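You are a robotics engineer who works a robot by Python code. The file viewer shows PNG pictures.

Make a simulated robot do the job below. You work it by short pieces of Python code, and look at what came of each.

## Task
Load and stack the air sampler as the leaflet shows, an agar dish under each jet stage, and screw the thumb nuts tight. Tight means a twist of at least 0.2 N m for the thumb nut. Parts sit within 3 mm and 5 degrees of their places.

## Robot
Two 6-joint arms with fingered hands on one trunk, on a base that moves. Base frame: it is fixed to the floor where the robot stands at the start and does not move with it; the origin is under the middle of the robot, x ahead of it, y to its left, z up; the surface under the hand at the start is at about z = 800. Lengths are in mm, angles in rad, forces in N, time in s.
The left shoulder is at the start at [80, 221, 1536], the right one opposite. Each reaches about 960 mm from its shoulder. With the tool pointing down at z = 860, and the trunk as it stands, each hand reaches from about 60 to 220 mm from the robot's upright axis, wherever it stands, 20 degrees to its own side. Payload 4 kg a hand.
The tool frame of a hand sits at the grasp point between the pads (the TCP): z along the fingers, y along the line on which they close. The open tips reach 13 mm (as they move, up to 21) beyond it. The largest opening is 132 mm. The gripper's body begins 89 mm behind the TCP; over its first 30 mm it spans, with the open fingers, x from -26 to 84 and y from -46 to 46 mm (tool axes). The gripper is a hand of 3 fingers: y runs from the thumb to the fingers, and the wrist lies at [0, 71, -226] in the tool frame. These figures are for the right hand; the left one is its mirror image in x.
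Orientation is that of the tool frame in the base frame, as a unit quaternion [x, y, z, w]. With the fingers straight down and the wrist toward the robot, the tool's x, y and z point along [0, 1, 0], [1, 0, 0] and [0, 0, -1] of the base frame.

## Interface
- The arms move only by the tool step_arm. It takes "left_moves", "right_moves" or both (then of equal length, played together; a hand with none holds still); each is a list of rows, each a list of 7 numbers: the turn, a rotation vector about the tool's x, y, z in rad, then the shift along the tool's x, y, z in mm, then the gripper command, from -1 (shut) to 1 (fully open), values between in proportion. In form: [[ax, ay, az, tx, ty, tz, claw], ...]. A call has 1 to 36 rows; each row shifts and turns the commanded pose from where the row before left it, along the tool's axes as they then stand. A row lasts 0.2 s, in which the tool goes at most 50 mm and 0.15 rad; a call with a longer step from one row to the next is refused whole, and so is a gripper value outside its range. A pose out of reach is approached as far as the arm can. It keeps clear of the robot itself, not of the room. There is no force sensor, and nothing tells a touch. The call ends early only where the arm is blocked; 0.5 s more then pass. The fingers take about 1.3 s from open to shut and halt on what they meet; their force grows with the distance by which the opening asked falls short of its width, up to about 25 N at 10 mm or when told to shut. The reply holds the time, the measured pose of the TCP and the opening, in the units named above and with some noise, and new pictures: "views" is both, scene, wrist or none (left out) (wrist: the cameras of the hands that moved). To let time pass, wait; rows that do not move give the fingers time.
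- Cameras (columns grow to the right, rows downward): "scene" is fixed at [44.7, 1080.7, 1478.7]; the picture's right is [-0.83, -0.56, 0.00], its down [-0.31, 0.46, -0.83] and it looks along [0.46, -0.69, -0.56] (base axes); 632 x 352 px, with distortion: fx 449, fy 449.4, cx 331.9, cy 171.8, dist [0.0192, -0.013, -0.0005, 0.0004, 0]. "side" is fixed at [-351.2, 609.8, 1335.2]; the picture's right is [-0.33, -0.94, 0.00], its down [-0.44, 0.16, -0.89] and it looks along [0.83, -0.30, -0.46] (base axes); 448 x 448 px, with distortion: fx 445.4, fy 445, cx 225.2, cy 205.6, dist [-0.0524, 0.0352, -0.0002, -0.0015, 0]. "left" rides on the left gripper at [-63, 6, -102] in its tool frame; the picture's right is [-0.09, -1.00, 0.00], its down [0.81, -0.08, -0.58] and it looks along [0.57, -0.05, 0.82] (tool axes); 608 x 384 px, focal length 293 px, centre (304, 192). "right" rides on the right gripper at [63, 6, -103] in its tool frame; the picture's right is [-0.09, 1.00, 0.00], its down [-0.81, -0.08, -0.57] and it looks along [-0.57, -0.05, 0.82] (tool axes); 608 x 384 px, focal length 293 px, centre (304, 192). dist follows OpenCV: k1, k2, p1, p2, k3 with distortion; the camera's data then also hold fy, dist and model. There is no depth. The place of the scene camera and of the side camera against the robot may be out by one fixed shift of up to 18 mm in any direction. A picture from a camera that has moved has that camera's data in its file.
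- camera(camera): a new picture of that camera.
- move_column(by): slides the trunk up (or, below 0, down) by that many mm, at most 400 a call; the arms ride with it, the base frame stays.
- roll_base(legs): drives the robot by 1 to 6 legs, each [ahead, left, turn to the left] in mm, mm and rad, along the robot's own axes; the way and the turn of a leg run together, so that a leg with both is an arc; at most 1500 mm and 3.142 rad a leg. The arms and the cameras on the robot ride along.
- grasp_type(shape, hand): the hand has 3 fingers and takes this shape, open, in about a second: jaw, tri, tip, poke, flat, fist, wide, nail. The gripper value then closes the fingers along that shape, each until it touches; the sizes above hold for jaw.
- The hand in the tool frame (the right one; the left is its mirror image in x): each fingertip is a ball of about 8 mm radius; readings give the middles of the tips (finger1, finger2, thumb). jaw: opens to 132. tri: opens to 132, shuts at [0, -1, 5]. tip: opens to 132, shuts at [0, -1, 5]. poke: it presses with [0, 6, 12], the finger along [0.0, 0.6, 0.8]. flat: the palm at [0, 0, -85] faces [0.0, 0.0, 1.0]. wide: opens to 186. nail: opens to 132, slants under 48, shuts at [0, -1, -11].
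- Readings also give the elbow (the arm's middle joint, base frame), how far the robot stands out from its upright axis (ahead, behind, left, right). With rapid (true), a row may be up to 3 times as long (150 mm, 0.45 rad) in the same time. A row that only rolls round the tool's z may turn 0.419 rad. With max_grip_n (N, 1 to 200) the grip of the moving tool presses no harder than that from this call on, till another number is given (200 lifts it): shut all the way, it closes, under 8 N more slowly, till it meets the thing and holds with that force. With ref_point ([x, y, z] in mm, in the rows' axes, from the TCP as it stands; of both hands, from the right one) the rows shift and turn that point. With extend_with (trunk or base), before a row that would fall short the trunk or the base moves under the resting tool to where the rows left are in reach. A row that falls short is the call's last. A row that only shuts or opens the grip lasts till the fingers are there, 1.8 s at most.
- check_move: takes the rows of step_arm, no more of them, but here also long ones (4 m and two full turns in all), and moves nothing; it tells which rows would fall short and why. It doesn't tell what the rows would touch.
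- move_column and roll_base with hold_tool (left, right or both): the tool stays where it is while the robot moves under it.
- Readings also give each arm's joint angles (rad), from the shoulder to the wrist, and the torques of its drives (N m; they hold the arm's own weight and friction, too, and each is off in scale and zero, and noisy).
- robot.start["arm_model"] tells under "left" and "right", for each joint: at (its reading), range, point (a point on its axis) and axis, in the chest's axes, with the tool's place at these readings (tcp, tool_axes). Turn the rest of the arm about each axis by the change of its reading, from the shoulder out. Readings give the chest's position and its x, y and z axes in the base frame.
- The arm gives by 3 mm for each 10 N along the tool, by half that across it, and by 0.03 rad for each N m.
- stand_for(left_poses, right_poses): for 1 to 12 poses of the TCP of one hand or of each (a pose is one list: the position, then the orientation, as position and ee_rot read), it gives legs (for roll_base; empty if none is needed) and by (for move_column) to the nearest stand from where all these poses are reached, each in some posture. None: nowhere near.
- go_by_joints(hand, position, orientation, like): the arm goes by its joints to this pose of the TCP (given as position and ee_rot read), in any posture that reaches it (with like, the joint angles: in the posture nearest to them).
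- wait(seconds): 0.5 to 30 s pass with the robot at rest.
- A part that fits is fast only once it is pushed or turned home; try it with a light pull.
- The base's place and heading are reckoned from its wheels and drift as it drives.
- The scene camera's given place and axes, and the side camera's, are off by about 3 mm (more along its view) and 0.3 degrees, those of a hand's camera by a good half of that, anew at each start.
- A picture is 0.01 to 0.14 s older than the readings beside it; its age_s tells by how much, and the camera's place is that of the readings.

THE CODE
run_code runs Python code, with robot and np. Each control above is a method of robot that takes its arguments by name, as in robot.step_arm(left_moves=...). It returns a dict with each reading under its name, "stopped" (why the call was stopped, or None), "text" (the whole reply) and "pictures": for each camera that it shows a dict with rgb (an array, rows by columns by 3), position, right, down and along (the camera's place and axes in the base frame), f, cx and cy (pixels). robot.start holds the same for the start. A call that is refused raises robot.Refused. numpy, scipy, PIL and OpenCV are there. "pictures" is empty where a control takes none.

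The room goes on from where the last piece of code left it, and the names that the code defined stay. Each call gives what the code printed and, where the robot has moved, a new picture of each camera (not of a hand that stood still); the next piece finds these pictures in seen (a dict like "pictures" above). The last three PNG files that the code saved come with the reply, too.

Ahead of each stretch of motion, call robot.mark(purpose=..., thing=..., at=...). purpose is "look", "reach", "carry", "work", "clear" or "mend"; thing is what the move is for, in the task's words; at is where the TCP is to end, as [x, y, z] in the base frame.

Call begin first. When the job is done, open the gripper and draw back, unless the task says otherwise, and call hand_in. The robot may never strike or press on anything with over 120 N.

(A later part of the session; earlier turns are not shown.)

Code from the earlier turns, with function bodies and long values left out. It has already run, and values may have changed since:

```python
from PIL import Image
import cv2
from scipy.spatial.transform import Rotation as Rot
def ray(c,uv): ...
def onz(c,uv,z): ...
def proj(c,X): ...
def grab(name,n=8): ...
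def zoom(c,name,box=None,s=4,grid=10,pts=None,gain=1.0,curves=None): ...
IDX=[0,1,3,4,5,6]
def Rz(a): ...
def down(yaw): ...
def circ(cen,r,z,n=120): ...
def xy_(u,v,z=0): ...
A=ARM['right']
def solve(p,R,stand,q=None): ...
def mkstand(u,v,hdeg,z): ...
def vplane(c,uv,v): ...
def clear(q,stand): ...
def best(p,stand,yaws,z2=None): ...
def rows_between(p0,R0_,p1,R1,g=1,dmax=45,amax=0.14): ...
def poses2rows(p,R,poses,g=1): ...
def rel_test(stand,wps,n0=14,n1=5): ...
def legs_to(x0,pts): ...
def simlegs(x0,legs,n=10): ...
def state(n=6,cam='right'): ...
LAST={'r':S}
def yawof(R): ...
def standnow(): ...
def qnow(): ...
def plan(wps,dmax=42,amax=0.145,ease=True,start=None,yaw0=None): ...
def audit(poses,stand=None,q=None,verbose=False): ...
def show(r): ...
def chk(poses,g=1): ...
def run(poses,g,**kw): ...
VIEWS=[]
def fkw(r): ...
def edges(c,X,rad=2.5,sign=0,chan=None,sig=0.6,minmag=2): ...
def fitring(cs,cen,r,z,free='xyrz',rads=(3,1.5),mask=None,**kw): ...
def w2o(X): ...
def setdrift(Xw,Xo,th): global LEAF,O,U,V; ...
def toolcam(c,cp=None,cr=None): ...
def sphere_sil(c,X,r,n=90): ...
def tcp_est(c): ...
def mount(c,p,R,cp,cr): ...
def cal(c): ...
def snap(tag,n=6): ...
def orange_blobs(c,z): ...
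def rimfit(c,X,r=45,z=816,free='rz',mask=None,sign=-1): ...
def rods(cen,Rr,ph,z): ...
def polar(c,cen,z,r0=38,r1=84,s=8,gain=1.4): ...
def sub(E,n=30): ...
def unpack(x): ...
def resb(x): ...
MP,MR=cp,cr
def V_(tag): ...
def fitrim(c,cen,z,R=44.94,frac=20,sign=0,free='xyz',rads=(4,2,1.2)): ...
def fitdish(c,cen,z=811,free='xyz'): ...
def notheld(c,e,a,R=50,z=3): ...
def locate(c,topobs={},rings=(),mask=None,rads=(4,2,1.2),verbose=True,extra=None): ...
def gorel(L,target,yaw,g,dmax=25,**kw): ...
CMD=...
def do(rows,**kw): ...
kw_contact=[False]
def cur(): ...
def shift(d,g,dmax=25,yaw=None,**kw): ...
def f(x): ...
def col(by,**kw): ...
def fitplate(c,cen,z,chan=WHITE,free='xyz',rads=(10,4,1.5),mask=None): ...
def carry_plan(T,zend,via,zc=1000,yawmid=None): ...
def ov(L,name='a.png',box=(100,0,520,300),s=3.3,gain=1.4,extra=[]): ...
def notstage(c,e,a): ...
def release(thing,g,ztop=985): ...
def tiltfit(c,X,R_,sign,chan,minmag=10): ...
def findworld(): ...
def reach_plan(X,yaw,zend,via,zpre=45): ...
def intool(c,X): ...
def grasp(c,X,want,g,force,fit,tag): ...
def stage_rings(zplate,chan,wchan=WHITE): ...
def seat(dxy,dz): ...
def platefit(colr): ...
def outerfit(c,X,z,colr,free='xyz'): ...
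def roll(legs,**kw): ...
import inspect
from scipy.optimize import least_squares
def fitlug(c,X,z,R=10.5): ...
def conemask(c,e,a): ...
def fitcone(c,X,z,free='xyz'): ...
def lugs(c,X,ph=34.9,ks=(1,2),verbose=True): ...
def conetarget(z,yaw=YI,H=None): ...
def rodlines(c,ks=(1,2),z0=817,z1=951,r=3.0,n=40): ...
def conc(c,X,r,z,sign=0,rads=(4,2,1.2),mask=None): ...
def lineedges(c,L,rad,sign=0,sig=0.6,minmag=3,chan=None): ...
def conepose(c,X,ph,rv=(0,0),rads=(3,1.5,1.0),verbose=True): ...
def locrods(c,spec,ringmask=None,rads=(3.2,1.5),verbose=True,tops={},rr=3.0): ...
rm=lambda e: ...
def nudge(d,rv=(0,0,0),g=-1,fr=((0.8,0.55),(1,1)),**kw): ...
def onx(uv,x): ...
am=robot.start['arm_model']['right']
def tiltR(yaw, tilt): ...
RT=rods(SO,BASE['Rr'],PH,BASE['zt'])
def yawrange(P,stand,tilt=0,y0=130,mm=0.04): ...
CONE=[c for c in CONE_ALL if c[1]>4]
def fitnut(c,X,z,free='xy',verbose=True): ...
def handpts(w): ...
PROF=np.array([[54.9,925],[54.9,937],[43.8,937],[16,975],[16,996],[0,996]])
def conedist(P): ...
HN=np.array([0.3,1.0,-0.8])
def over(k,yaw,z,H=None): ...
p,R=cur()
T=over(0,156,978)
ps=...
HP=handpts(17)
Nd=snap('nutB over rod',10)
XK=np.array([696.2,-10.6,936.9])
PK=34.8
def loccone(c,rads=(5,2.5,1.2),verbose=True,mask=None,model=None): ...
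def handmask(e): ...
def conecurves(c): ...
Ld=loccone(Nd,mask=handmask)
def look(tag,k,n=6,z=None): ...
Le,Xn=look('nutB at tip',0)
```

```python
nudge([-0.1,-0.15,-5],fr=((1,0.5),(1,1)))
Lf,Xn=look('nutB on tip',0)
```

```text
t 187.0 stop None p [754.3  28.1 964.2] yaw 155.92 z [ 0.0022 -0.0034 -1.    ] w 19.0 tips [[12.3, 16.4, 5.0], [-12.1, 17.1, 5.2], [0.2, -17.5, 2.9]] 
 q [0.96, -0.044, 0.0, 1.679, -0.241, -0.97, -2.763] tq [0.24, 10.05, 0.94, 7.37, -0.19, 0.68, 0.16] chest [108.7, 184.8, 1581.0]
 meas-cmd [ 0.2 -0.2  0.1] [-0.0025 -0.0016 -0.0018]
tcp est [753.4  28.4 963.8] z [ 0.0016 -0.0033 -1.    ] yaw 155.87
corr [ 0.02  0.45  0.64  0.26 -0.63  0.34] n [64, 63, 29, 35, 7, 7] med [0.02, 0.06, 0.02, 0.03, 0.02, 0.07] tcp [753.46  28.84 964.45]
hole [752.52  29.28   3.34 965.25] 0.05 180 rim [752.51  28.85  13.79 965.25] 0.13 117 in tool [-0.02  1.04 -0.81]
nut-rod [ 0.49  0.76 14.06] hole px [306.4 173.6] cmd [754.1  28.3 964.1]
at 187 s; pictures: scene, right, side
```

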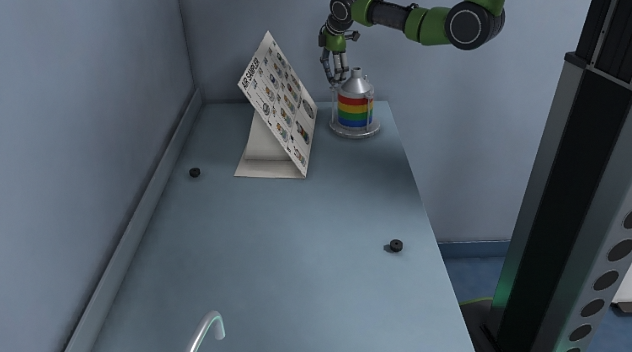

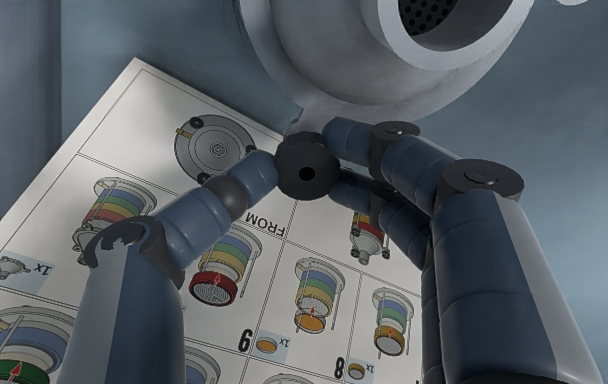

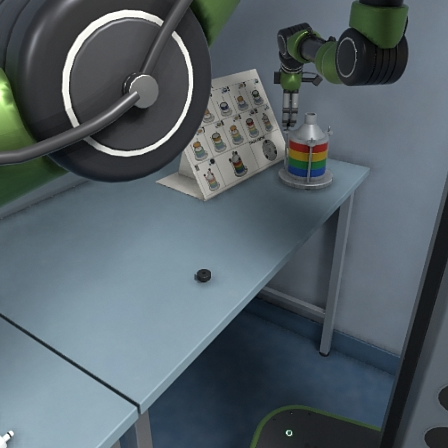

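```python
nudge([-0.5,-0.7,-4],fr=((1,0.5),(1,1)))
Lf,Xn=look('nutB on tip2',0)
```

```text
t 187.7 stop None p [754.7  28.7 960. ] yaw 155.92 z [ 0.0022 -0.0034 -1.    ] w 19.0 tips [[12.3, 16.4, 5.0], [-12.1, 17.1, 5.2], [0.2, -17.5, 2.9]] 
 q [0.96, -0.045, 0.0, 1.667, -0.243, -0.958, -2.761] tq [-0.44, 10.41, 1.85, 7.14, -0.2, 0.56, 0.06] chest [108.6, 184.8, 1581.0]
 meas-cmd [ 1.1  1.1 -0.1] [-0.0025 -0.0016 -0.0018]
tcp est [753.7  28.5 959.5] z [ 0.0025 -0.0044 -1.    ] yaw 155.90
corr [-1.09  0.01  0.6   1.18  0.41  0.09] n [58, 68, 31, 39, 11, 4] med [0.03, 0.04, 0.03, 0.03, 0.02, 0.19] tcp [752.62  28.51 960.07]
hole [751.67  28.95   3.33 960.87] 0.05 180 rim [751.79  28.81  13.56 960.87] 0.12 110 in tool [-0.01  1.05 -0.8 ]
nut-rod [-0.36  0.43  9.68] hole px [306.4 173.5] cmd [753.6  27.6 960.1]
at 188 s; pictures: scene, right, side
```

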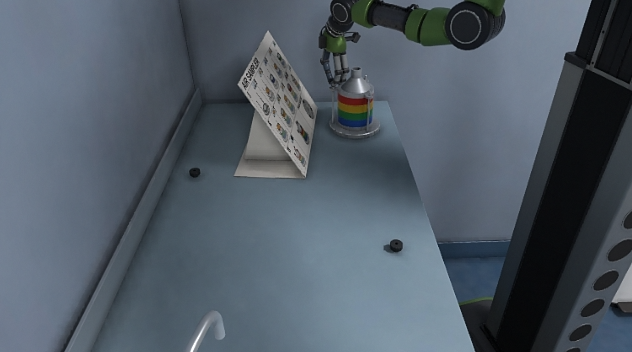

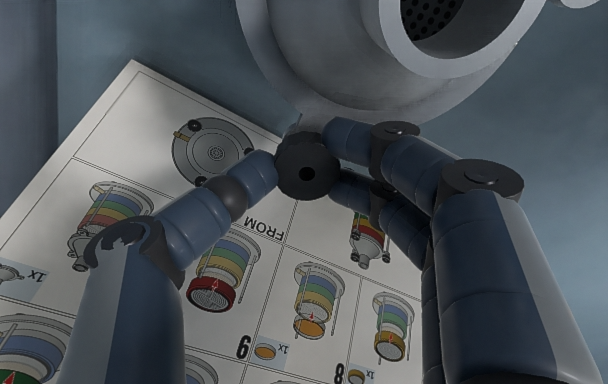

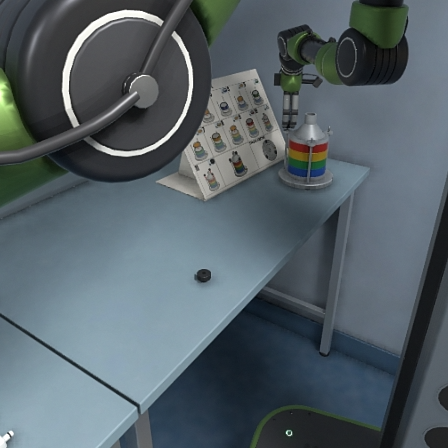

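```python
nudge([0.1,-0.2,-4],fr=((1,0.5),(1,1)))
Lf,Xn=look('nutB on tip3',0)
```

```text
t 188.4 stop None p [755.   28.1 955.7] yaw 155.92 z [ 0.0022 -0.0034 -1.    ] w 19.7 tips [[12.3, 16.4, 5.0], [-12.7, 16.0, 4.7], [0.3, -17.5, 3.6]] 
 q [0.96, -0.044, 0.0, 1.655, -0.244, -0.948, -2.758] tq [-0.05, 10.06, 0.66, 7.71, -0.38, 0.36, -0.06] chest [108.9, 185.0, 1581.0]
 meas-cmd [ 1.3  0.7 -0.4] [-0.0025 -0.0016 -0.0018]
tcp est [753.7  27.7 955.2] z [ 0.0022 -0.0038 -1.    ] yaw 155.89
corr [-0.87  1.04  0.82  1.27 -0.31  0.33] n [61, 58, 31, 40, 11] med [0.03, 0.03, 0.03, 0.04, 0.02] tcp [752.81  28.79 956.02]
hole [752.28  29.11   3.29 956.82] 0.05 177 rim [752.06  28.73  13.83 956.82] 0.11 114 in tool [-0.07  0.61 -0.81]
nut-rod [0.25 0.59 5.63] hole px [305.4 173.8] cmd [753.7  27.4 956.1]
at 188 s; pictures: scene, right, side
```

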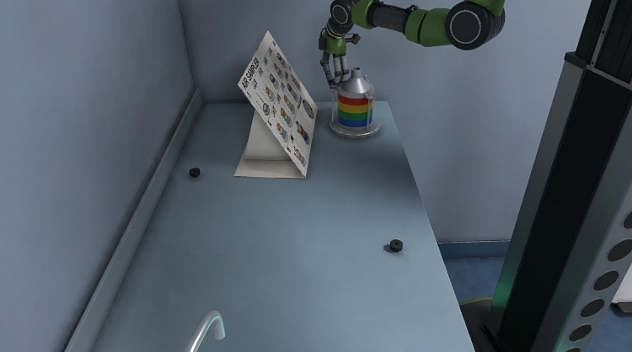

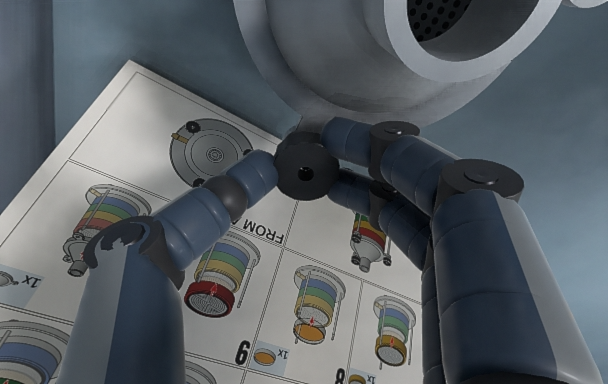

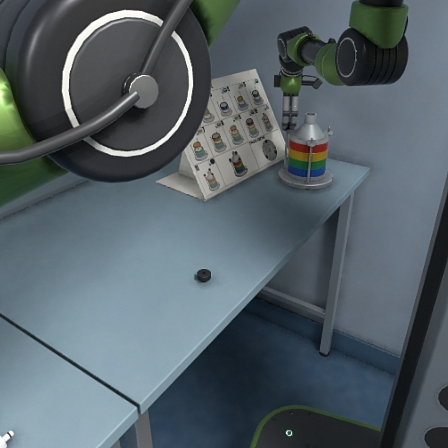

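```python
c=snap('nutB on tip3b',12)
zoom(c,'a.png',(260,110,350,210),10,10,gain=2.2,curves=[proj(Lf,circ(RT[0],2.3,RT[0][2],40))])
cs=grab('side',10);zoom(cs,'b.png',(272,105,317,150),18,10,gain=1.3)
cs2=grab('scene',10);zoom(cs2,'c.png',(315,62,360,107),18,10,gain=1.5)
```

```text
tcp est [753.7  27.7 955.2] z [ 0.0022 -0.0038 -1.    ] yaw 155.89
at 188 s; pictures: a.png, b.png, c.png
```

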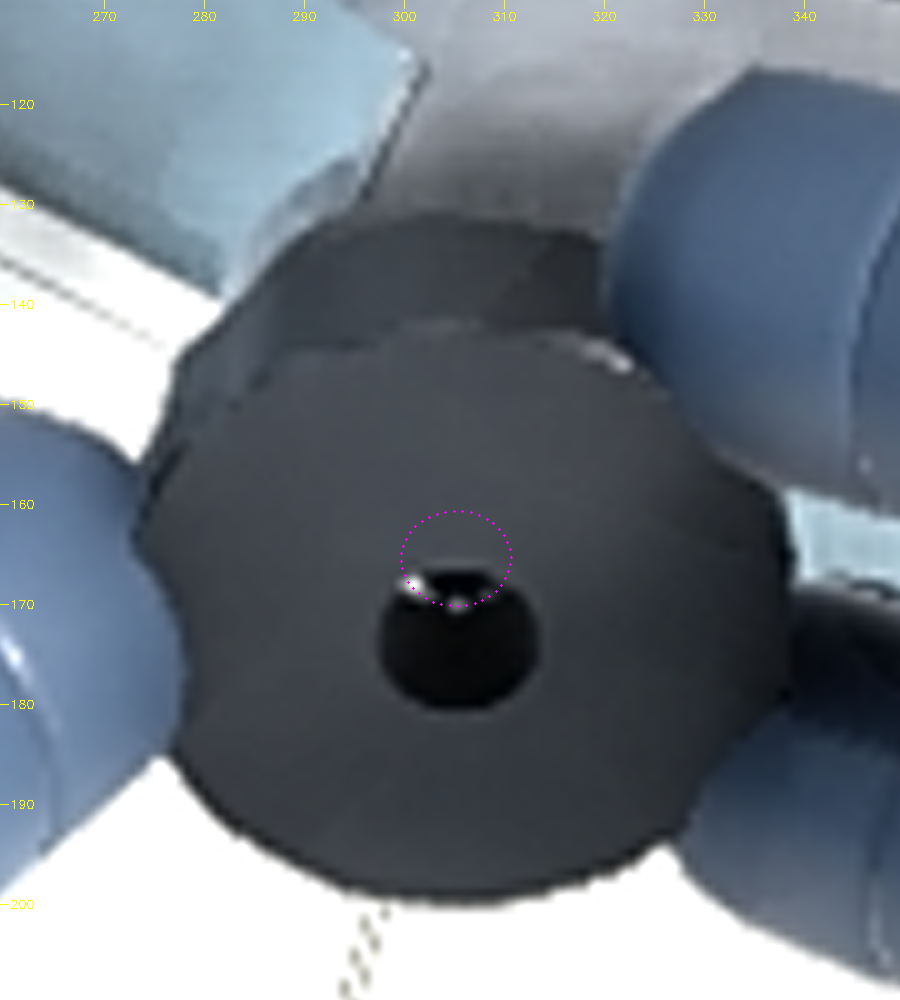

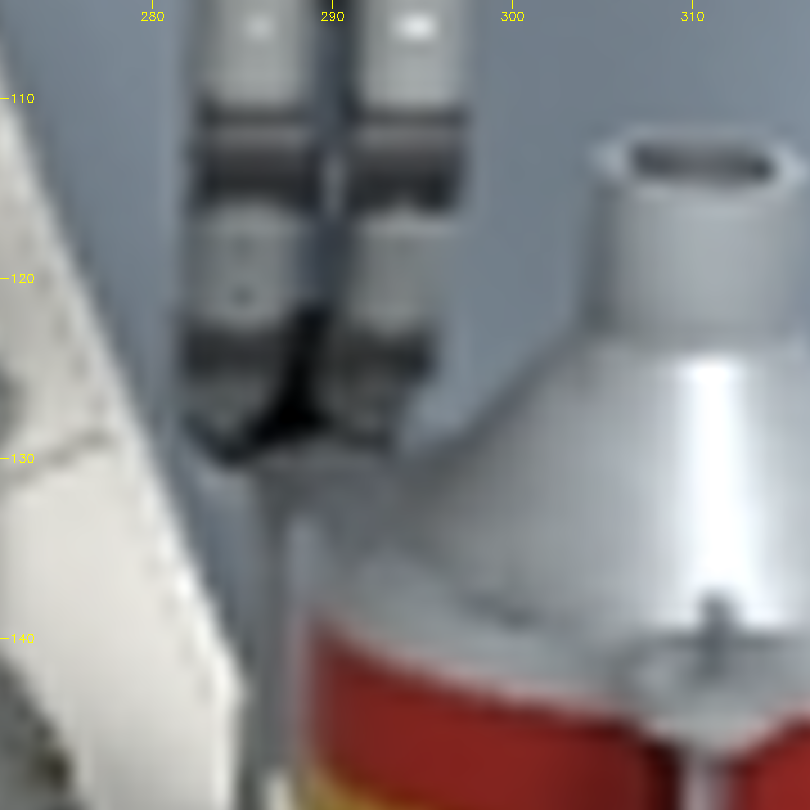

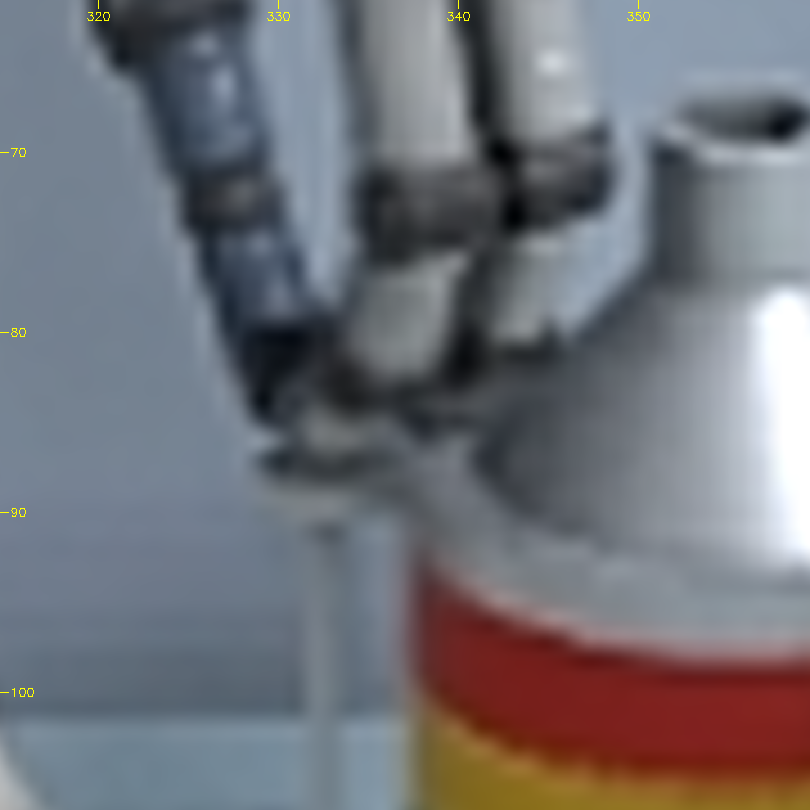

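```python
def turnrows(deg,g,dz=0,H=(0,0.8),step=0.36):
    n=int(np.ceil(abs(np.radians(deg))/step));a=np.radians(deg)/n;H=np.array([H[0],H[1],0.])
    t=H-Rz(a)@H
    return [[0,0,float(a),float(t[0]),float(t[1]),float(dz/n),g] for i in range(n)]
robot.mark(purpose='work',thing='thumb nut',at=[float(v) for v in CMD['p']])
rows=[[0,0,0,0,0,1.0,-1]]+turnrows(94,-1,0.3)
print(robot.check_move(right_moves=rows)['text'].split('\n')[0])
try:
    do(rows)
except robot.Refused as e:
    print('refused',e)
```

```text
every row is in reach
t 190.1 stop None p [752.8  27.5 955.9] yaw 61.76 z [-0.001  -0.0039 -1.    ] w 20.4 tips [[12.3, 16.4, 5.0], [-12.1, 17.0, 4.5], [-0.4, -17.7, 2.8]] 
 q [0.867, 0.216, 0.0, 1.339, -0.641, -1.857, -1.185] tq [1.51, 14.12, 1.45, 6.26, -1.45, 0.2, 0.38] chest [109.0, 185.8, 1580.9]
 meas-cmd [0.3 0.5 1.1] [-0.003   0.0015 -0.0045]
at 190 s; pictures: scene, right, side
```

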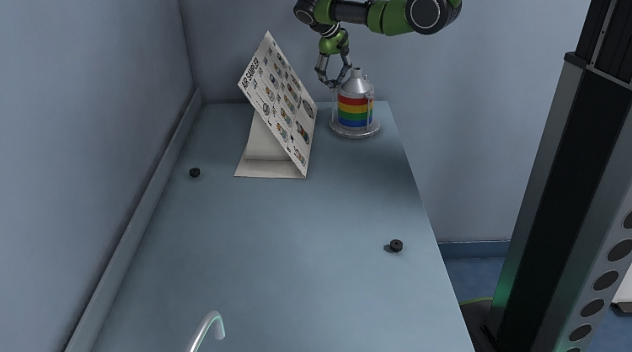

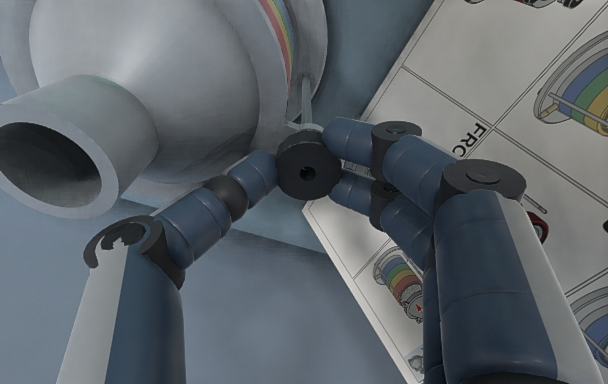

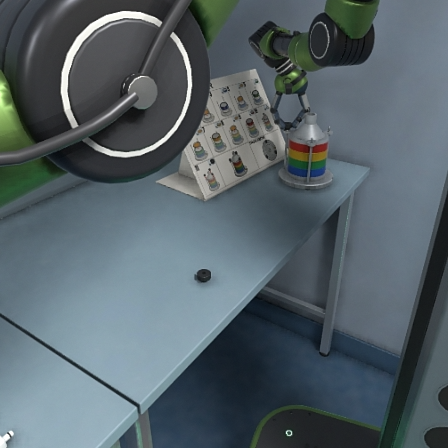

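```python
def nutz(L,k):
    X=fitnut(L,L['tp']+L['tR']@HN,L['tp'][2]+0.8,verbose=False);uv=proj(L,X);r=ray(L,uv);o=L['position']
    t=((RT[k][:2]-o[:2])@r[:2])/(r[:2]@r[:2]);P=o+r*t
    print('nut top z %.2f side miss'%P[2],(P-RT[k])[:2].round(2),'in tool',intool(L,P).round(2),'px',uv.round(2));return P
def rimprof(L,P,n=180):
    e,ok=edges(L,circ(P,13.6,P[2],n),3.0,sign=0,minmag=3,sig=0.5);Q=onz(L,e,P[2])-P
    return np.degrees(np.arctan2(Q[:,1],Q[:,0]))%360,np.hypot(Q[:,0],Q[:,1]),ok
def topview(L,P,R=20,s=12):
    g=np.arange(-R,R,1/s);xx,yy=np.meshgrid(g,g)
    y=L['tR'][:,1].copy();y[2]=0;y/=np.linalg.norm(y);x=np.cross(y,[0,0,-1.])
    X=P+xx[...,None]*y-yy[...,None]*x;uv=proj(L,X.reshape(-1,3)).reshape(len(g),len(g),2).astype(np.float32)
    return cv2.remap(np.asarray(L['rgb'],np.float32),uv[...,0],uv[...,1],cv2.INTER_CUBIC)
def savetop(items,name='a.png',gain=2.6):
    Image.fromarray(np.clip(np.concatenate([topview(L,P) for L,P in items],1)*gain,0,255).astype(np.uint8)).save(name)
L0=loccone(c,mask=handmask);P0=nutz(L0,0)
c1=snap('B stroke1',12);L1=loccone(c1,mask=handmask);P1=nutz(L1,0)
savetop([(L0,P0),(L1,P1)])
zoom(L1,'b.png',(0,0,400,240),3,20,gain=1.4,curves=conecurves(L1))
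cs=grab('side',10);zoom(cs,'c.png',(265,95,325,155),14,10,gain=1.3)
```

```text
corr [-0.87  1.04  0.82  1.28 -0.29  0.33] n [61, 59, 31, 39, 11] med [0.03, 0.06, 0.02, 0.05, 0.02] tcp [752.81  28.79 956.02]
nut top z 957.85 side miss [-0.06  0.03] in tool [ 0.56  0.66 -1.84] px [305.36 173.75]
tcp est [752.8  27.  954.8] z [-0.0012 -0.0034 -1.    ] yaw 61.70
corr [-0.5  -0.4   0.43  1.46 -1.35 -0.05] n [36, 81, 56, 49, 2] med [0.09, 0.04, 0.05, 0.04, 0.12] tcp [752.32  26.61 955.22]
nut top z 957.82 side miss [-0.02 -0.04] in tool [ 1.16  1.5  -2.6 ] px [307.32 173.32]
at 190 s; pictures: a.png, b.png, c.png
```

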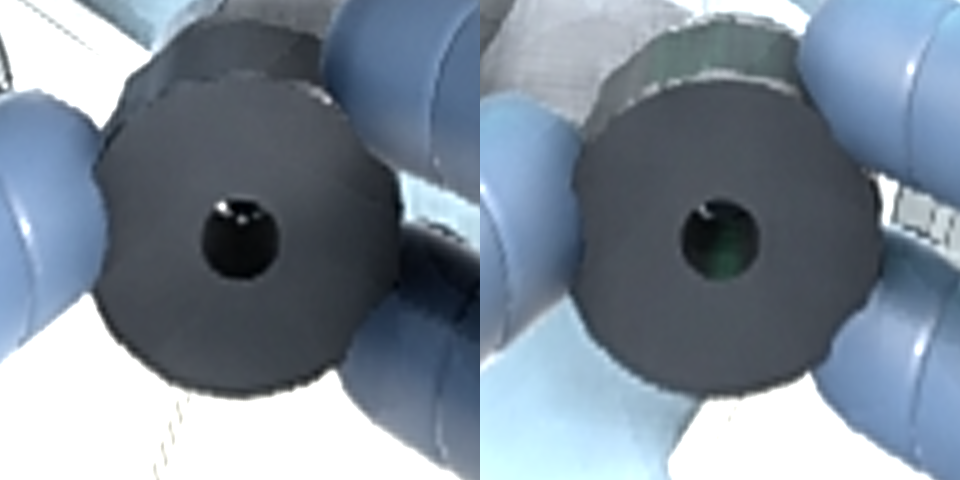

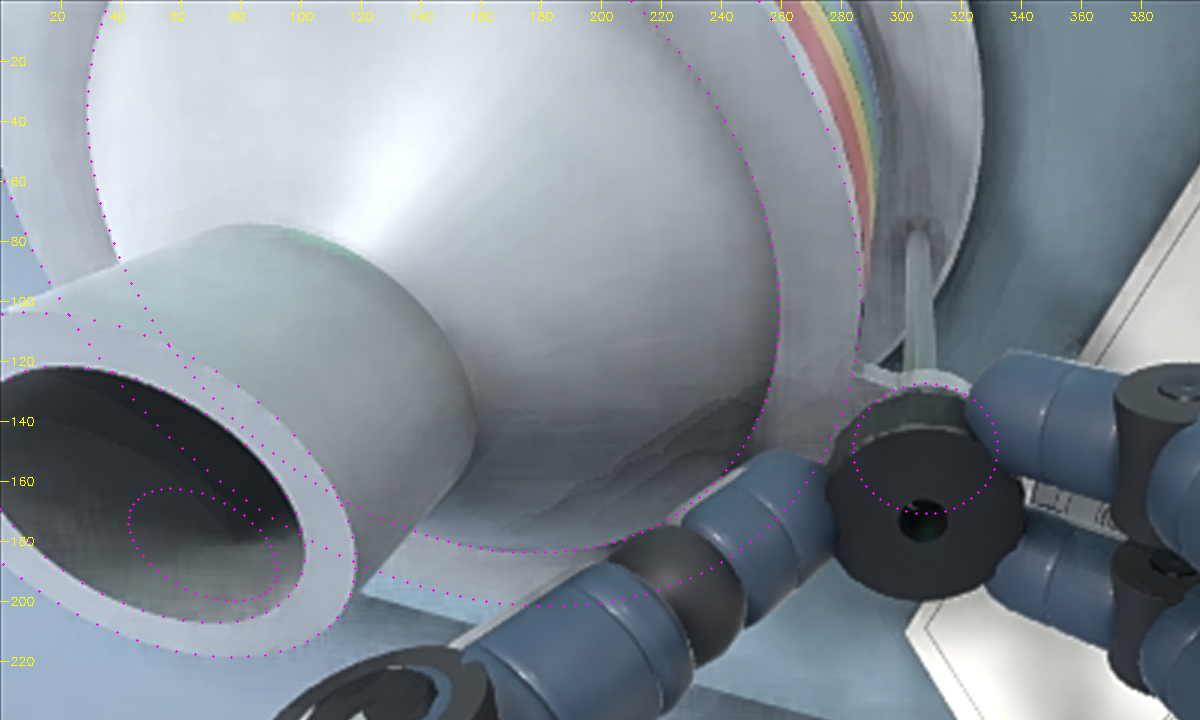

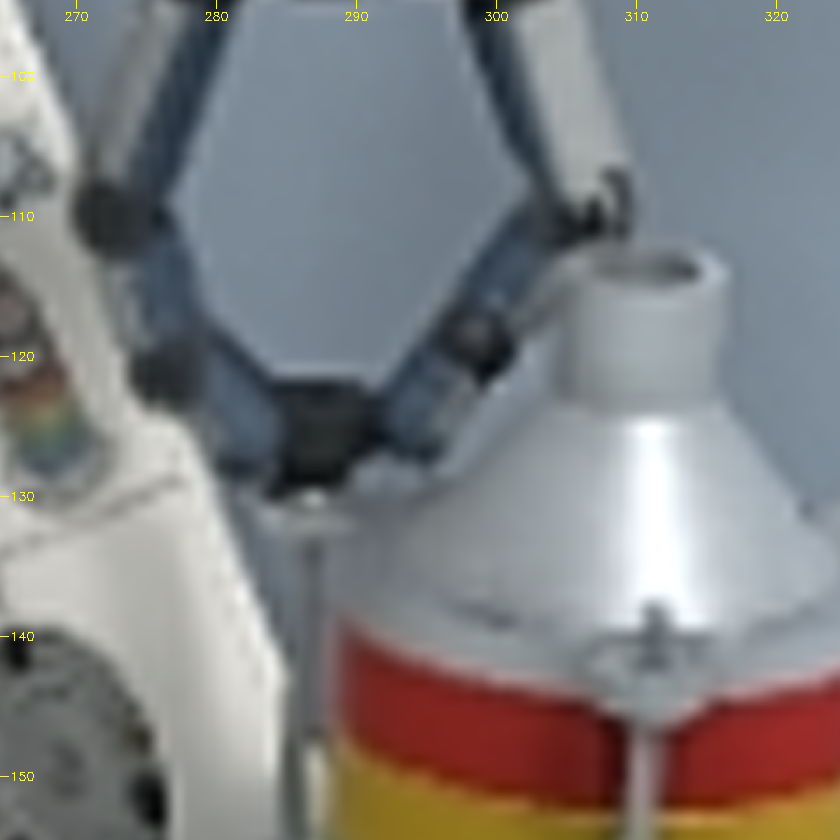

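```python
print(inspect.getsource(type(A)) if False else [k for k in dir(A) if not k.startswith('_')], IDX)
AX=np.array(am['axis']);PT=np.array(am['point']);AT=np.array(am['at']);TA=np.array(am['tool_axes']);TCP0=np.array(am['tcp'])
def chain(q7):
    R=np.eye(3);t=np.zeros(3);ax=[];pt=[]
    for j in range(7):
        a=R@AX[j];p=R@PT[j]+t;ax.append(a);pt.append(p)
        if np.linalg.norm(AX[j])>0:
            Rj=Rot.from_rotvec(a/np.linalg.norm(a)*(q7[j]-AT[j])).as_matrix();R=Rj@R;t=Rj@(t-p)+p
    return np.array(ax),np.array(pt),R@TA.T,R@TCP0+t
ax,pt,Rt,pt_=chain(c1['q']);print(Rt.round(2),(Rt.T@(pt[4:]-pt_).T).T.round(1),(Rt.T@ax[4:].T).T.round(3))
free=[v for v in VIEWS if 'tq' in v and not any(s in v['tag'] for s in ('seat','gripped','tip3','stroke','rods','lifted','at N','beside','high','tops','back at'))]
print(len(free))
Aw=np.array([(chain(v['q'])[2].T@chain(v['q'])[0][4:].T).T for v in free]);Tq=np.array([v['tq'][4:] for v in free])
TQM=[]
for j in range(3):
    X=np.c_[Aw[:,j,0],Aw[:,j,1],np.ones(len(free))] if j<2 else np.ones((len(free),1))
    w=np.linalg.lstsq(X,Tq[:,j],rcond=None)[0];r=Tq[:,j]-X@w;TQM.append(w);print(j,w.round(3),r.std().round(3))
for L,P in ((L0,P0),(L1,P1)):
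    a,r,ok=rimprof(L,P);a=(a-yawof(L['tR']))%360;o=np.argsort(a);print([(int(x),round(float(y),1)) for x,y,k in zip(a[o],r[o],ok[o]) if k][::1])
```

```text
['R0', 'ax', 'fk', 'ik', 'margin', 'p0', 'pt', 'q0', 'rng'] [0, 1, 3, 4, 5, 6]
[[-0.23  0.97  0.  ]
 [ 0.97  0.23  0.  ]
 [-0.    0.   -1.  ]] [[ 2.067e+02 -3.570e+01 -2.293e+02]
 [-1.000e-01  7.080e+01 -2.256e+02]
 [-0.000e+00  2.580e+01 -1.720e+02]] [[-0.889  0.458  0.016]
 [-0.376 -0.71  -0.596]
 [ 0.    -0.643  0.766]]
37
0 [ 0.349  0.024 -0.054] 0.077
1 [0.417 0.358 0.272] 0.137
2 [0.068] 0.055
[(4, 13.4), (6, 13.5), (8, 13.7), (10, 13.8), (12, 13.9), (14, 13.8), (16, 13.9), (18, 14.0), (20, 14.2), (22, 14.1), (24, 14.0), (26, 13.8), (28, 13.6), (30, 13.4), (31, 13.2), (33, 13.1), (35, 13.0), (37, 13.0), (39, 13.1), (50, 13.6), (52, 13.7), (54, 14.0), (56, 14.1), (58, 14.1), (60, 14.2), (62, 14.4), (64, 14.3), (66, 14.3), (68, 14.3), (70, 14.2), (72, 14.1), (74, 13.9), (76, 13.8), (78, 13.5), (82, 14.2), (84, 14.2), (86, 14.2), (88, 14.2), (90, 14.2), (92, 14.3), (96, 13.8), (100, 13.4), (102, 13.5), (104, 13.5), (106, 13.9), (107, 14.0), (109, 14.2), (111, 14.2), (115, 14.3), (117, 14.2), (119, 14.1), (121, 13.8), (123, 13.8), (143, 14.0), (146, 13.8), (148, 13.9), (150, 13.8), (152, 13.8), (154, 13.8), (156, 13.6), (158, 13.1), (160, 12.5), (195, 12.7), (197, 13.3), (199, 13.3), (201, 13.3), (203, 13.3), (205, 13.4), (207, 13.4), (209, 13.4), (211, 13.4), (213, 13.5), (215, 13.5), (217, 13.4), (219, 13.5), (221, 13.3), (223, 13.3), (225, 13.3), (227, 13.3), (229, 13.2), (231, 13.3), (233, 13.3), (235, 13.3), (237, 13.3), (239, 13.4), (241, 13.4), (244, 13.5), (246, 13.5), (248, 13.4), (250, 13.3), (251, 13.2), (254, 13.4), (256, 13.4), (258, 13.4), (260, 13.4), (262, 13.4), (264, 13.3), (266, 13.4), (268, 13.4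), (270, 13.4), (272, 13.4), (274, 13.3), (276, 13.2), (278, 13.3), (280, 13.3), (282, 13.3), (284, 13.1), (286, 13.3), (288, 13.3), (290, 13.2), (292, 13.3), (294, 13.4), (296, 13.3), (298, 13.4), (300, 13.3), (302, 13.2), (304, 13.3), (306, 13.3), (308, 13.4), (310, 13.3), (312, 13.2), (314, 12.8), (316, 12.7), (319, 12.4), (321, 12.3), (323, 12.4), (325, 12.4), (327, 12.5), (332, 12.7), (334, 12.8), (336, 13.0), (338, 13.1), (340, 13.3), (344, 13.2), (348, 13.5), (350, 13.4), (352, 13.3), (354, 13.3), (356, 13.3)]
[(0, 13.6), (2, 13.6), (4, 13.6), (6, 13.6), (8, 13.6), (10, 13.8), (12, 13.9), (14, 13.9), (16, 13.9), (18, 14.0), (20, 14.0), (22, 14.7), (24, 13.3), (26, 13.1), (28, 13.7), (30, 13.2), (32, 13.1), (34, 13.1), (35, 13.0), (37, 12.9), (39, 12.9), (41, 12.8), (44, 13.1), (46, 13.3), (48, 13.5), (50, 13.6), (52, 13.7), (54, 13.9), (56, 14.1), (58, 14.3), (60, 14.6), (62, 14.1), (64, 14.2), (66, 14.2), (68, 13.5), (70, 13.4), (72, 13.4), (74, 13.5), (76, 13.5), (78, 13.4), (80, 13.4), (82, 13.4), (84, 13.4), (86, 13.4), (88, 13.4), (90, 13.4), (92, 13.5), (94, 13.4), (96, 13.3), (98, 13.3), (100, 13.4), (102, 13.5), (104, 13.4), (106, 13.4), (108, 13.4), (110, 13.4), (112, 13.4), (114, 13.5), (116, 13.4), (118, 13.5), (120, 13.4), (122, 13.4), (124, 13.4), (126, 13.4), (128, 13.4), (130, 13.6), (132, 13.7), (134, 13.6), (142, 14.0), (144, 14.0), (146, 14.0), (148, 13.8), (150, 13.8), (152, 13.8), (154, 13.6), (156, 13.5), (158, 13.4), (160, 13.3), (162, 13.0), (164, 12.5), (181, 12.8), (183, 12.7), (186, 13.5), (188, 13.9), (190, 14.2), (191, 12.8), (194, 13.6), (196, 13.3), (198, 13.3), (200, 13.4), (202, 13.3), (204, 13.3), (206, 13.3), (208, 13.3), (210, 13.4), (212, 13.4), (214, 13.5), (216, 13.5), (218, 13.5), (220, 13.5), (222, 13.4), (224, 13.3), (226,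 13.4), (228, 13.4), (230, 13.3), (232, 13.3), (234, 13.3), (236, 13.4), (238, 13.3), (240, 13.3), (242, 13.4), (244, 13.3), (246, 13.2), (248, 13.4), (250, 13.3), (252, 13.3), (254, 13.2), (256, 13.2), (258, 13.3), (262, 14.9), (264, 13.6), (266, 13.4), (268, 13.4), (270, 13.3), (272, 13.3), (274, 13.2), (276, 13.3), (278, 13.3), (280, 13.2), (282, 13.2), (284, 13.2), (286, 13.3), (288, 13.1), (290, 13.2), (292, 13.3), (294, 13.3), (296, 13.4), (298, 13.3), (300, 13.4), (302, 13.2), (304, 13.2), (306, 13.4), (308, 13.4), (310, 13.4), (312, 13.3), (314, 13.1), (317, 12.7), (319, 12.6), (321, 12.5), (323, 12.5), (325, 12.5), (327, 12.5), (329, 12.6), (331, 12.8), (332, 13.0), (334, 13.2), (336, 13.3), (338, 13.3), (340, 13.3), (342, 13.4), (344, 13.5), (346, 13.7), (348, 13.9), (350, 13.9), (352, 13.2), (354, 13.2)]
at 190 s; pictures: none, as the robot has not moved
```

```python
def twist(r=None,verbose=True):
    r=r or LAST['r'];q=np.array(r['right_joint angles']);t=np.array(r['right_joint torques'])[4:]
    ax,pt,Rt,_=chain(q);Aa=(Rt.T@ax[4:].T).T
    d=t-np.array([np.r_[Aa[0,:2],1]@TQM[0],np.r_[Aa[1,:2],1]@TQM[1],TQM[2][0]])
    M=np.linalg.solve(Aa,d);w=np.linalg.solve(Aa.T,np.array([0,-0.314,1.]))
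    if verbose: print('dtau',d.round(2),'M',M.round(2),'weights',w.round(2),'twist %.2f'%(w@d),'Fx~%.1f'%((M[1]+0.0)/0.226))
    return w@d
twist()
print([round(twist({'right_joint angles':v['q'],'right_joint torques':v['tq']},False),2) for v in VIEWS[-16:]])
GO=-0.52
do([[0,0,0,0,0,0,GO]]+turnrows(-96,GO,-0.6,step=0.41))
c2=snap('B back1',12);L2=loccone(c2,mask=handmask);P2=nutz(L2,0);twist()
savetop([(L0,P0),(L2,P2)])
```

```text
dtau [-1.1   0.34  0.31] M [ 0.85 -0.74 -0.22] weights [ 0.16 -0.37  1.01] twist 0.02 Fx~-3.3
[np.float64(0.05), np.float64(0.05), np.float64(0.03), np.float64(-0.09), np.float64(0.08), np.float64(0.09), np.float64(0.01), np.float64(-0.08), np.float64(0.01), np.float64(0.04), np.float64(-0.03), np.float64(0.1), np.float64(-0.0), np.float64(-0.04), np.float64(-0.04), np.float64(0.02)]
t 193.2 stop None p [754.2  26.6 954.9] yaw 157.83 z [ 0.0017 -0.0061 -1.    ] w 31.0 tips [[12.1, 23.2, 5.1], [-12.5, 23.4, 5.2], [0.0, -25.3, 4.4]] 
 q [0.97, -0.044, 0.0, 1.653, -0.211, -0.937, -2.812] tq [-0.24, 9.53, 1.12, 6.79, -0.16, 0.45, 0.06] chest [108.1, 186.4, 1581.5]
 meas-cmd [ 0.5 -0.8 -0.5] [-0.0053 -0.0012 -0.0034]
tcp est [754.   27.1 954.9] z [ 0.0016 -0.0052 -1.    ] yaw 157.82
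corr [-0.87  0.13  0.19  1.54  0.12  1.75] n [58, 54, 36, 48, 11] med [0.03, 0.06, 0.03, 0.03, 0.02] tcp [753.11  27.19 955.07]
nut top z 957.57 side miss [ 0.03 -0.01] in tool [-0.82  1.46 -2.51] px [307.65 177.39]
dtau [ 0.01 -0.13 -0.01] M [-0.13  0.03  0.01] weights [-0.47 -0.13  1.25] twist 0.00 Fx~0.1
at 193 s; pictures: scene, right, side, a.png
```

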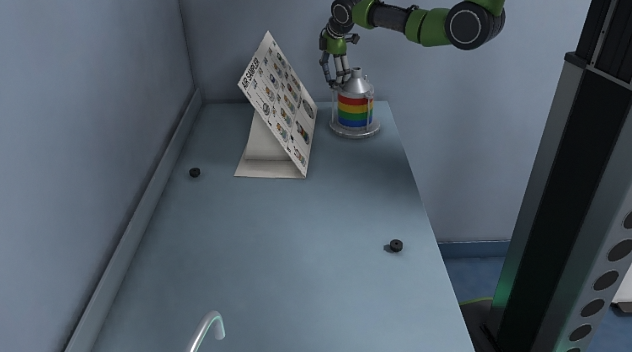

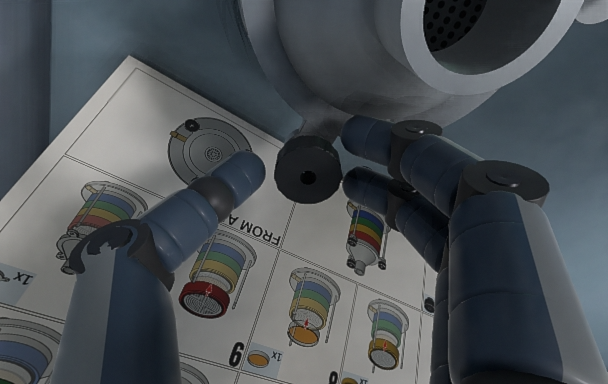

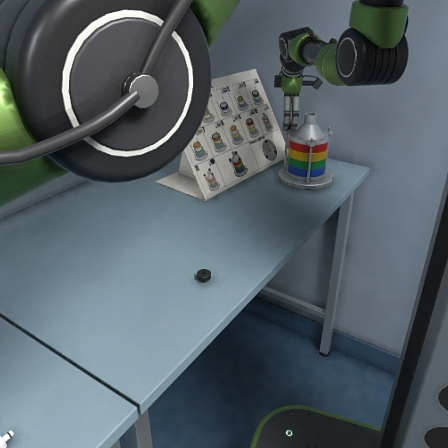

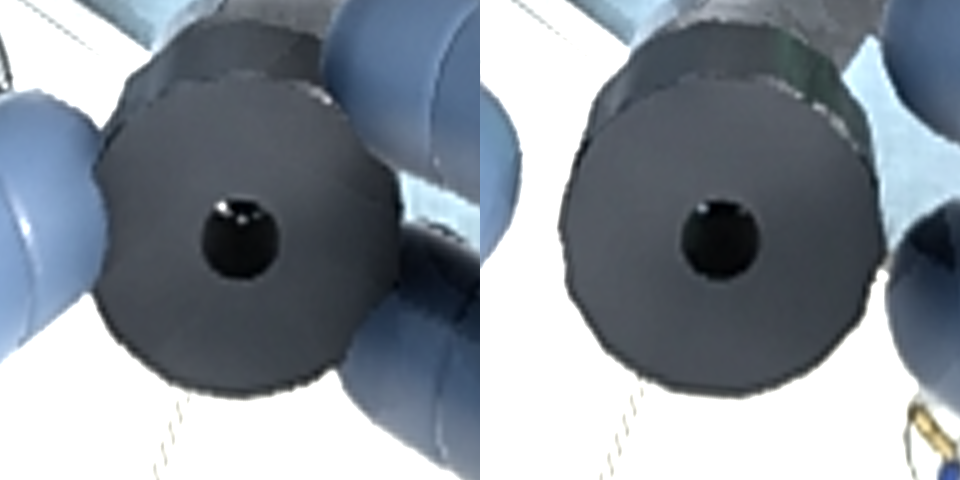

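```python
def stroke(deg,back=None,d=(0,0,0),rv=(0,0,0),dz=0.25,H=(0,1.0),verbose=True,**kw):
    """[open, swing back,] close, turn clockwise"""
    rows=[];p,R=cur()
    if back:
        rows+=[[0,0,0,0,0,0,GO]]+turnrows(-back,GO,-dz,H=H,step=0.41)
        R=R@Rz(-np.radians(back))
        t=R.T@np.array(d,float);rows[-1][3:6]=[float(a+b) for a,b in zip(rows[-1][3:6],Rz(rows[-1][2])@t)]
    elif np.any(d):
        rows+=[[*map(float,R.T@np.array(rv,float)),*map(float,R.T@np.array(d,float)),GO]]
    rows+=[[0,0,0,0,0,0,-1]]+turnrows(deg,-1,dz,H=H)
    r=do(rows,views='none',**kw);return twist(r)
tw=stroke(96,d=(-0.4,0.9,0),rv=(0.003,0,0))
for i in range(3):
    if tw>0.16: break
    tw=stroke(96,96)
c3=snap('B s5',10);L3=loccone(c3,mask=handmask);P3=nutz(L3,0)
savetop([(L1,P1),(L3,P3)])
```

```text
t 195.6 stop None p [751.5  29.2 954.4] yaw 61.87 z [-1.9e-03  5.0e-04 -1.0e+00] w 17.4 tips [[11.3, 15.3, 5.0], [-11.5, 18.1, 5.0], [0.0, -17.1, 3.7]] 
 q [0.867, 0.213, 0.0, 1.34, -0.637, -1.855, -1.189] tq [1.3, 16.74, 1.54, 7.53, -0.84, 0.41, 0.48] chest [107.9, 186.5, 1581.4]
 meas-cmd [-0.4  1.4 -0.8] [-0.0017  0.0025 -0.0026]
dtau [-0.49  0.55  0.41] M [ 0.15 -0.76 -0.1 ] weights [ 0.16 -0.37  1.01] twist 0.14 Fx~-3.4
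t 200.2 stop None p [752.2  29.  955. ] yaw 62.09 z [-5.0e-04 -1.9e-03 -1.0e+00] w 18.0 tips [[11.9, 15.9, 6.1], [-11.6, 17.7, 4.0], [-0.1, -17.8, 2.8]] 
 q [0.866, 0.211, 0.0, 1.346, -0.639, -1.855, -1.189] tq [0.75, 13.66, 0.51, 6.29, -1.03, -0.48, 0.21] chest [108.4, 186.8, 1581.4]
 meas-cmd [ 0.3  1.2 -0.2] [-0.0041  0.001   0.0013]
dtau [-0.68 -0.34  0.14] M [ 0.74 -0.04  0.15] weights [ 0.16 -0.37  1.01] twist 0.17 Fx~-0.2
tcp est [752.7  27.9 954.7] z [-0.    -0.002 -1.   ] yaw 62.04
corr [-1.12 -0.64 -0.24  2.09 -1.53 -0.11] n [39, 76, 55, 42, 2] med [0.06, 0.06, 0.06, 0.06, 0.33] tcp [751.55  27.28 954.49]
nut top z 957.19 side miss [-0.01 -0.02] in tool [ 0.16  1.3  -2.7 ] px [307.06 175.63]
at 200 s; pictures: scene, right, side, a.png
```

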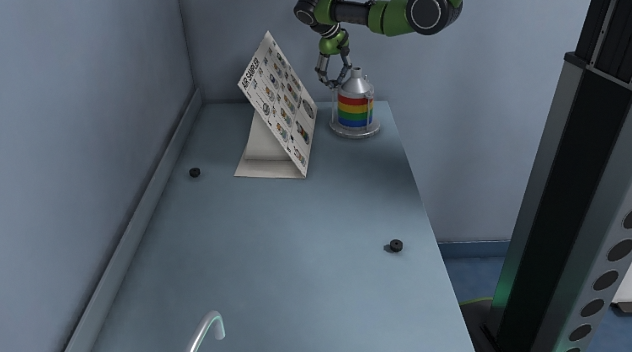

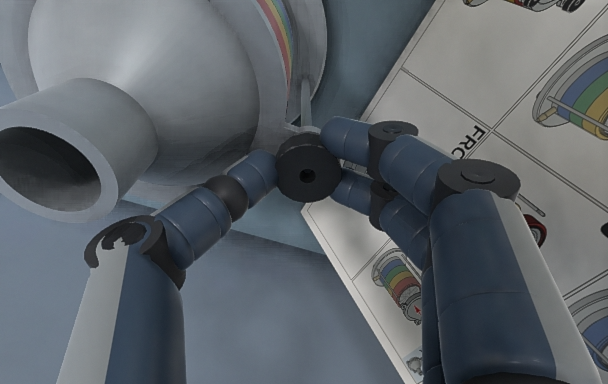

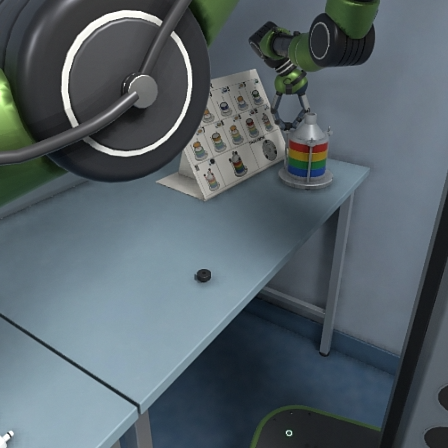

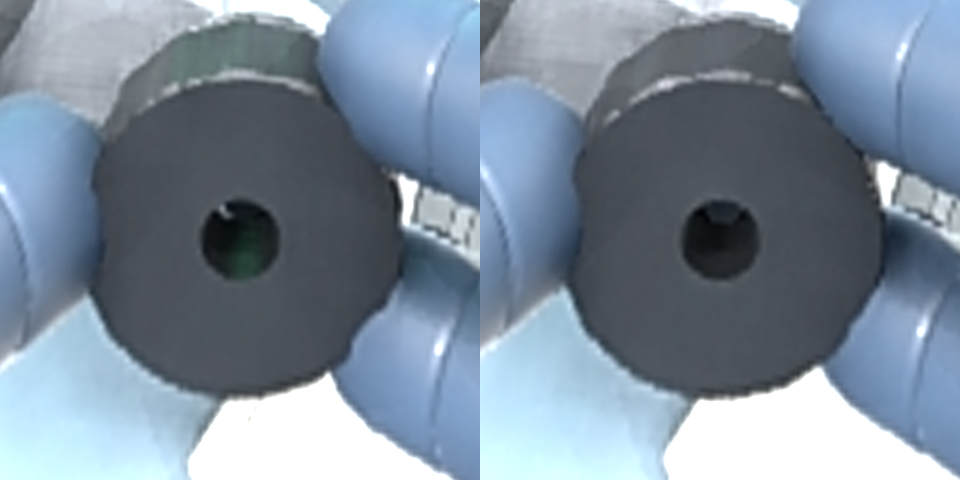

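```python
import io,contextlib
def quiet(f,*a,**k):
    with contextlib.redirect_stdout(io.StringIO()): return f(*a,**k)
def meas(tag,k,n=8):
    c=quiet(snap,tag,n);L=loccone(c,mask=handmask,verbose=False);P=quiet(nutz,L,k);r=LAST['r']
    print(tag,'t %.1f z %.2f tool'%(r['time'],P[2]),intool(L,P).round(2),'miss %.2f'%np.hypot(*(P-RT[k])[:2]),'twist %.2f'%twist(r,False),'yaw %.2f'%yawof(L['tR']),'tcp',L['tp'].round(1),'odo',(L['tp']-c['tp']).round(1),'tips',np.array(r['right_fingertips'])[:,:2].tolist(),r['stopped'])
    return L,P
HB=[(L3,P3)]
for i in range(4):
    tw=quiet(stroke,96,96);L,P=meas('B s%d'%(4+i),0);HB.append((L,P))
    if tw>0.32 or P[2]>HB[-2][1][2]-0.1: break
savetop(HB[-3:])
```

```text
B s4 t 205.3 z 957.44 tool [ 0.16  0.57 -3.05] miss 0.16 twist 0.21 yaw 61.66 tcp [751.8  27.8 954.4] odo [ 0.9 -0.5 -0.1] tips [[12.4, 15.1], [-11.6, 17.7], [-0.1, -18.9]] None
at 205 s; pictures: scene, side, a.png
```

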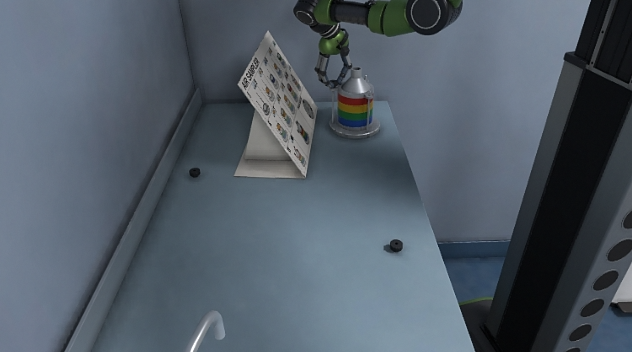

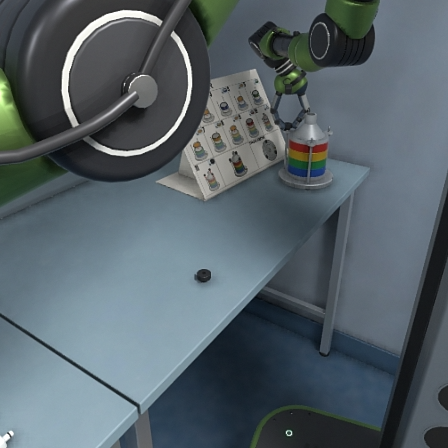

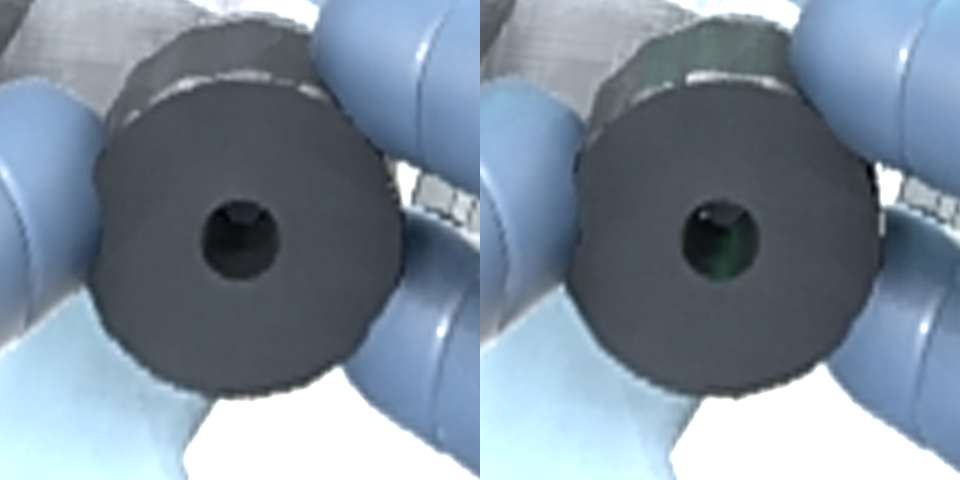

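```python
def occluded(c,P):
    """points hidden behind the cone body"""
    o=c['position'];s=np.linspace(0.02,0.98,60);Q=P[:,None]+(o-P)[:,None]*s[None,:,None]
    r=np.hypot(Q[...,0]-XK[0],Q[...,1]-XK[1]);z=Q[...,2]
    return ((z>938.5)&(z<995)&(r<np.interp(z,[937,973.5,996],[43.8,16,16])+1.0)&(z>P[:,2,None]+3)).any(1)
HM=np.zeros((384,608),np.uint8)
cv2.fillPoly(HM,[np.array([(40,384),(70,225),(130,205),(205,168),(245,143),(272,140),(285,128),(318,124),(326,108),(420,112),(465,125),(480,150),(590,160),(608,384)],np.int32)],1)
def loccone(c,rads=(5,2.5,1.2),verbose=True,mask=None,model=None):
    p0,R0_=c['tp'],c['tR'];x=np.zeros(6);model=model or CONE
    mk=lambda x:mount(c,p0+x[:3],Rot.from_rotvec(x[3:]*1e-3).as_matrix()@R0_,MP,MR)
    Rk=Rz(np.radians(PK))
    for rad in rads:
        cc=mk(x);E=[]
        for cen,r,sg in model:
            C=XK+Rk@np.array(cen,float);P=circ(C,r,C[2],int(min(360,max(120,r*8))))
            if ((P-cc['position'])@cc['along']).min()<10: continue
            e,ok=edges(cc,P,rad,sign=sg,minmag=4)
            if cen[2]==0: ok&=~occluded(cc,P)
            ii=np.clip(np.nan_to_num(e).round().astype(int),0,[607,383]);ok&=HM[ii[:,1],ii[:,0]]==0
            if r==11: ok&=np.hypot(*(P[:,:2]-XK[:2]).T)>62
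            E.append((C,r,e[ok]))
        def f(x):
            cc=mk(x);out=[]
            for C,r,e in E:
                if len(e): out.append((np.hypot(*(onz(cc,e,C[2])[:,:2]-C[:2]).T)-r)*110/max(60,cc['position'][2]-C[2]))
            f.out=out;out=np.concatenate(out)
            return np.r_[x[:3]/[3,3,2],x[3:]/[1.5,1.5,3],np.sign(out)*np.sqrt(np.log1p((out/0.1)**2))*0.6]
        s=least_squares(f,x);x=s.x;f(x)
    cc=mk(x);cc['E']=np.concatenate([e for _,_,e in E])
    if verbose: print('corr',x.round(2),'n',[len(o) for o in f.out],'med',[round(float(np.median(np.abs(o))),2) for o in f.out],'tcp',cc['tp'].round(2))
    return cc
cx=quiet(snap,'B s4b',24)
its=[]
for t in ('nutB on tip3b','B back1','B stroke1','B s5','B s4','B s4b'):
    L=loccone(V_(t));P=nutz(L,0);its.append((L,P))
im=np.concatenate([topview(L,P,5,24) for L,P in its],1)
Image.fromarray(np.clip(im*4,0,255).astype(np.uint8)).save('a.png')
zoom(its[-1][0],'b.png',(255,90,365,210),9,10,gain=1.6,curves=[proj(its[-1][0],circ(XK+Rz(np.radians(PK))@[68.84,0,0],11,936.9,60))])
cs=grab('side',20);zoom(cs,'c.png',(275,115,303,140),32,5,gain=1.3)
```

```text
corr [-0.87  1.05  0.82  1.36 -0.23  0.49] n [79, 67, 53, 54, 19] med [0.03, 0.04, 0.03, 0.06, 0.02] tcp [752.81  28.8  956.01]
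nut top z 957.86 side miss [-0.07  0.04] in tool [ 0.57  0.66 -1.85] px [305.35 173.74]
corr [-0.87  0.12  0.21  1.5   0.27  1.83] n [69, 55, 61, 63, 20] med [0.03, 0.03, 0.03, 0.03, 0.02] tcp [753.11  27.18 955.09]
nut top z 957.58 side miss [ 0.03 -0.01] in tool [-0.83  1.46 -2.49] px [307.65 177.39]
corr [-0.52 -0.38  0.43  1.2  -1.02  0.  ] n [49, 59, 95, 75] med [0.05, 0.03, 0.05, 0.05] tcp [752.3   26.63 955.22]
nut top z 957.76 side miss [-0.02 -0.03] in tool [ 1.13  1.49 -2.54] px [307.31 173.32]
corr [-1.14 -0.62 -0.24  1.74 -1.41 -0.01] n [52, 56, 94, 60] med [0.05, 0.03, 0.04, 0.05] tcp [751.53  27.29 954.49]
nut top z 957.15 side miss [-0.01 -0.01] in tool [ 0.13  1.31 -2.66] px [307.07 175.63]
corr [ 0.84 -0.4  -0.1  -0.55 -0.2   0.05] n [45, 52, 92, 59] med [0.05, 0.03, 0.05, 0.05] tcp [751.77  27.86 954.38]
nut top z 957.32 side miss [-0.08 -0.12] in tool [ 0.09  0.57 -2.94] px [305.24 176.22]
corr [ 0.84 -0.4  -0.1  -0.47 -0.22  0.05] n [44, 52, 92, 58] med [0.05, 0.03, 0.05, 0.05] tcp [751.77  27.86 954.38]
nut top z 957.32 side miss [-0.08 -0.12] in tool [ 0.09  0.57 -2.93] px [305.24 176.22]
at 205 s; pictures: a.png, b.png, c.png
```

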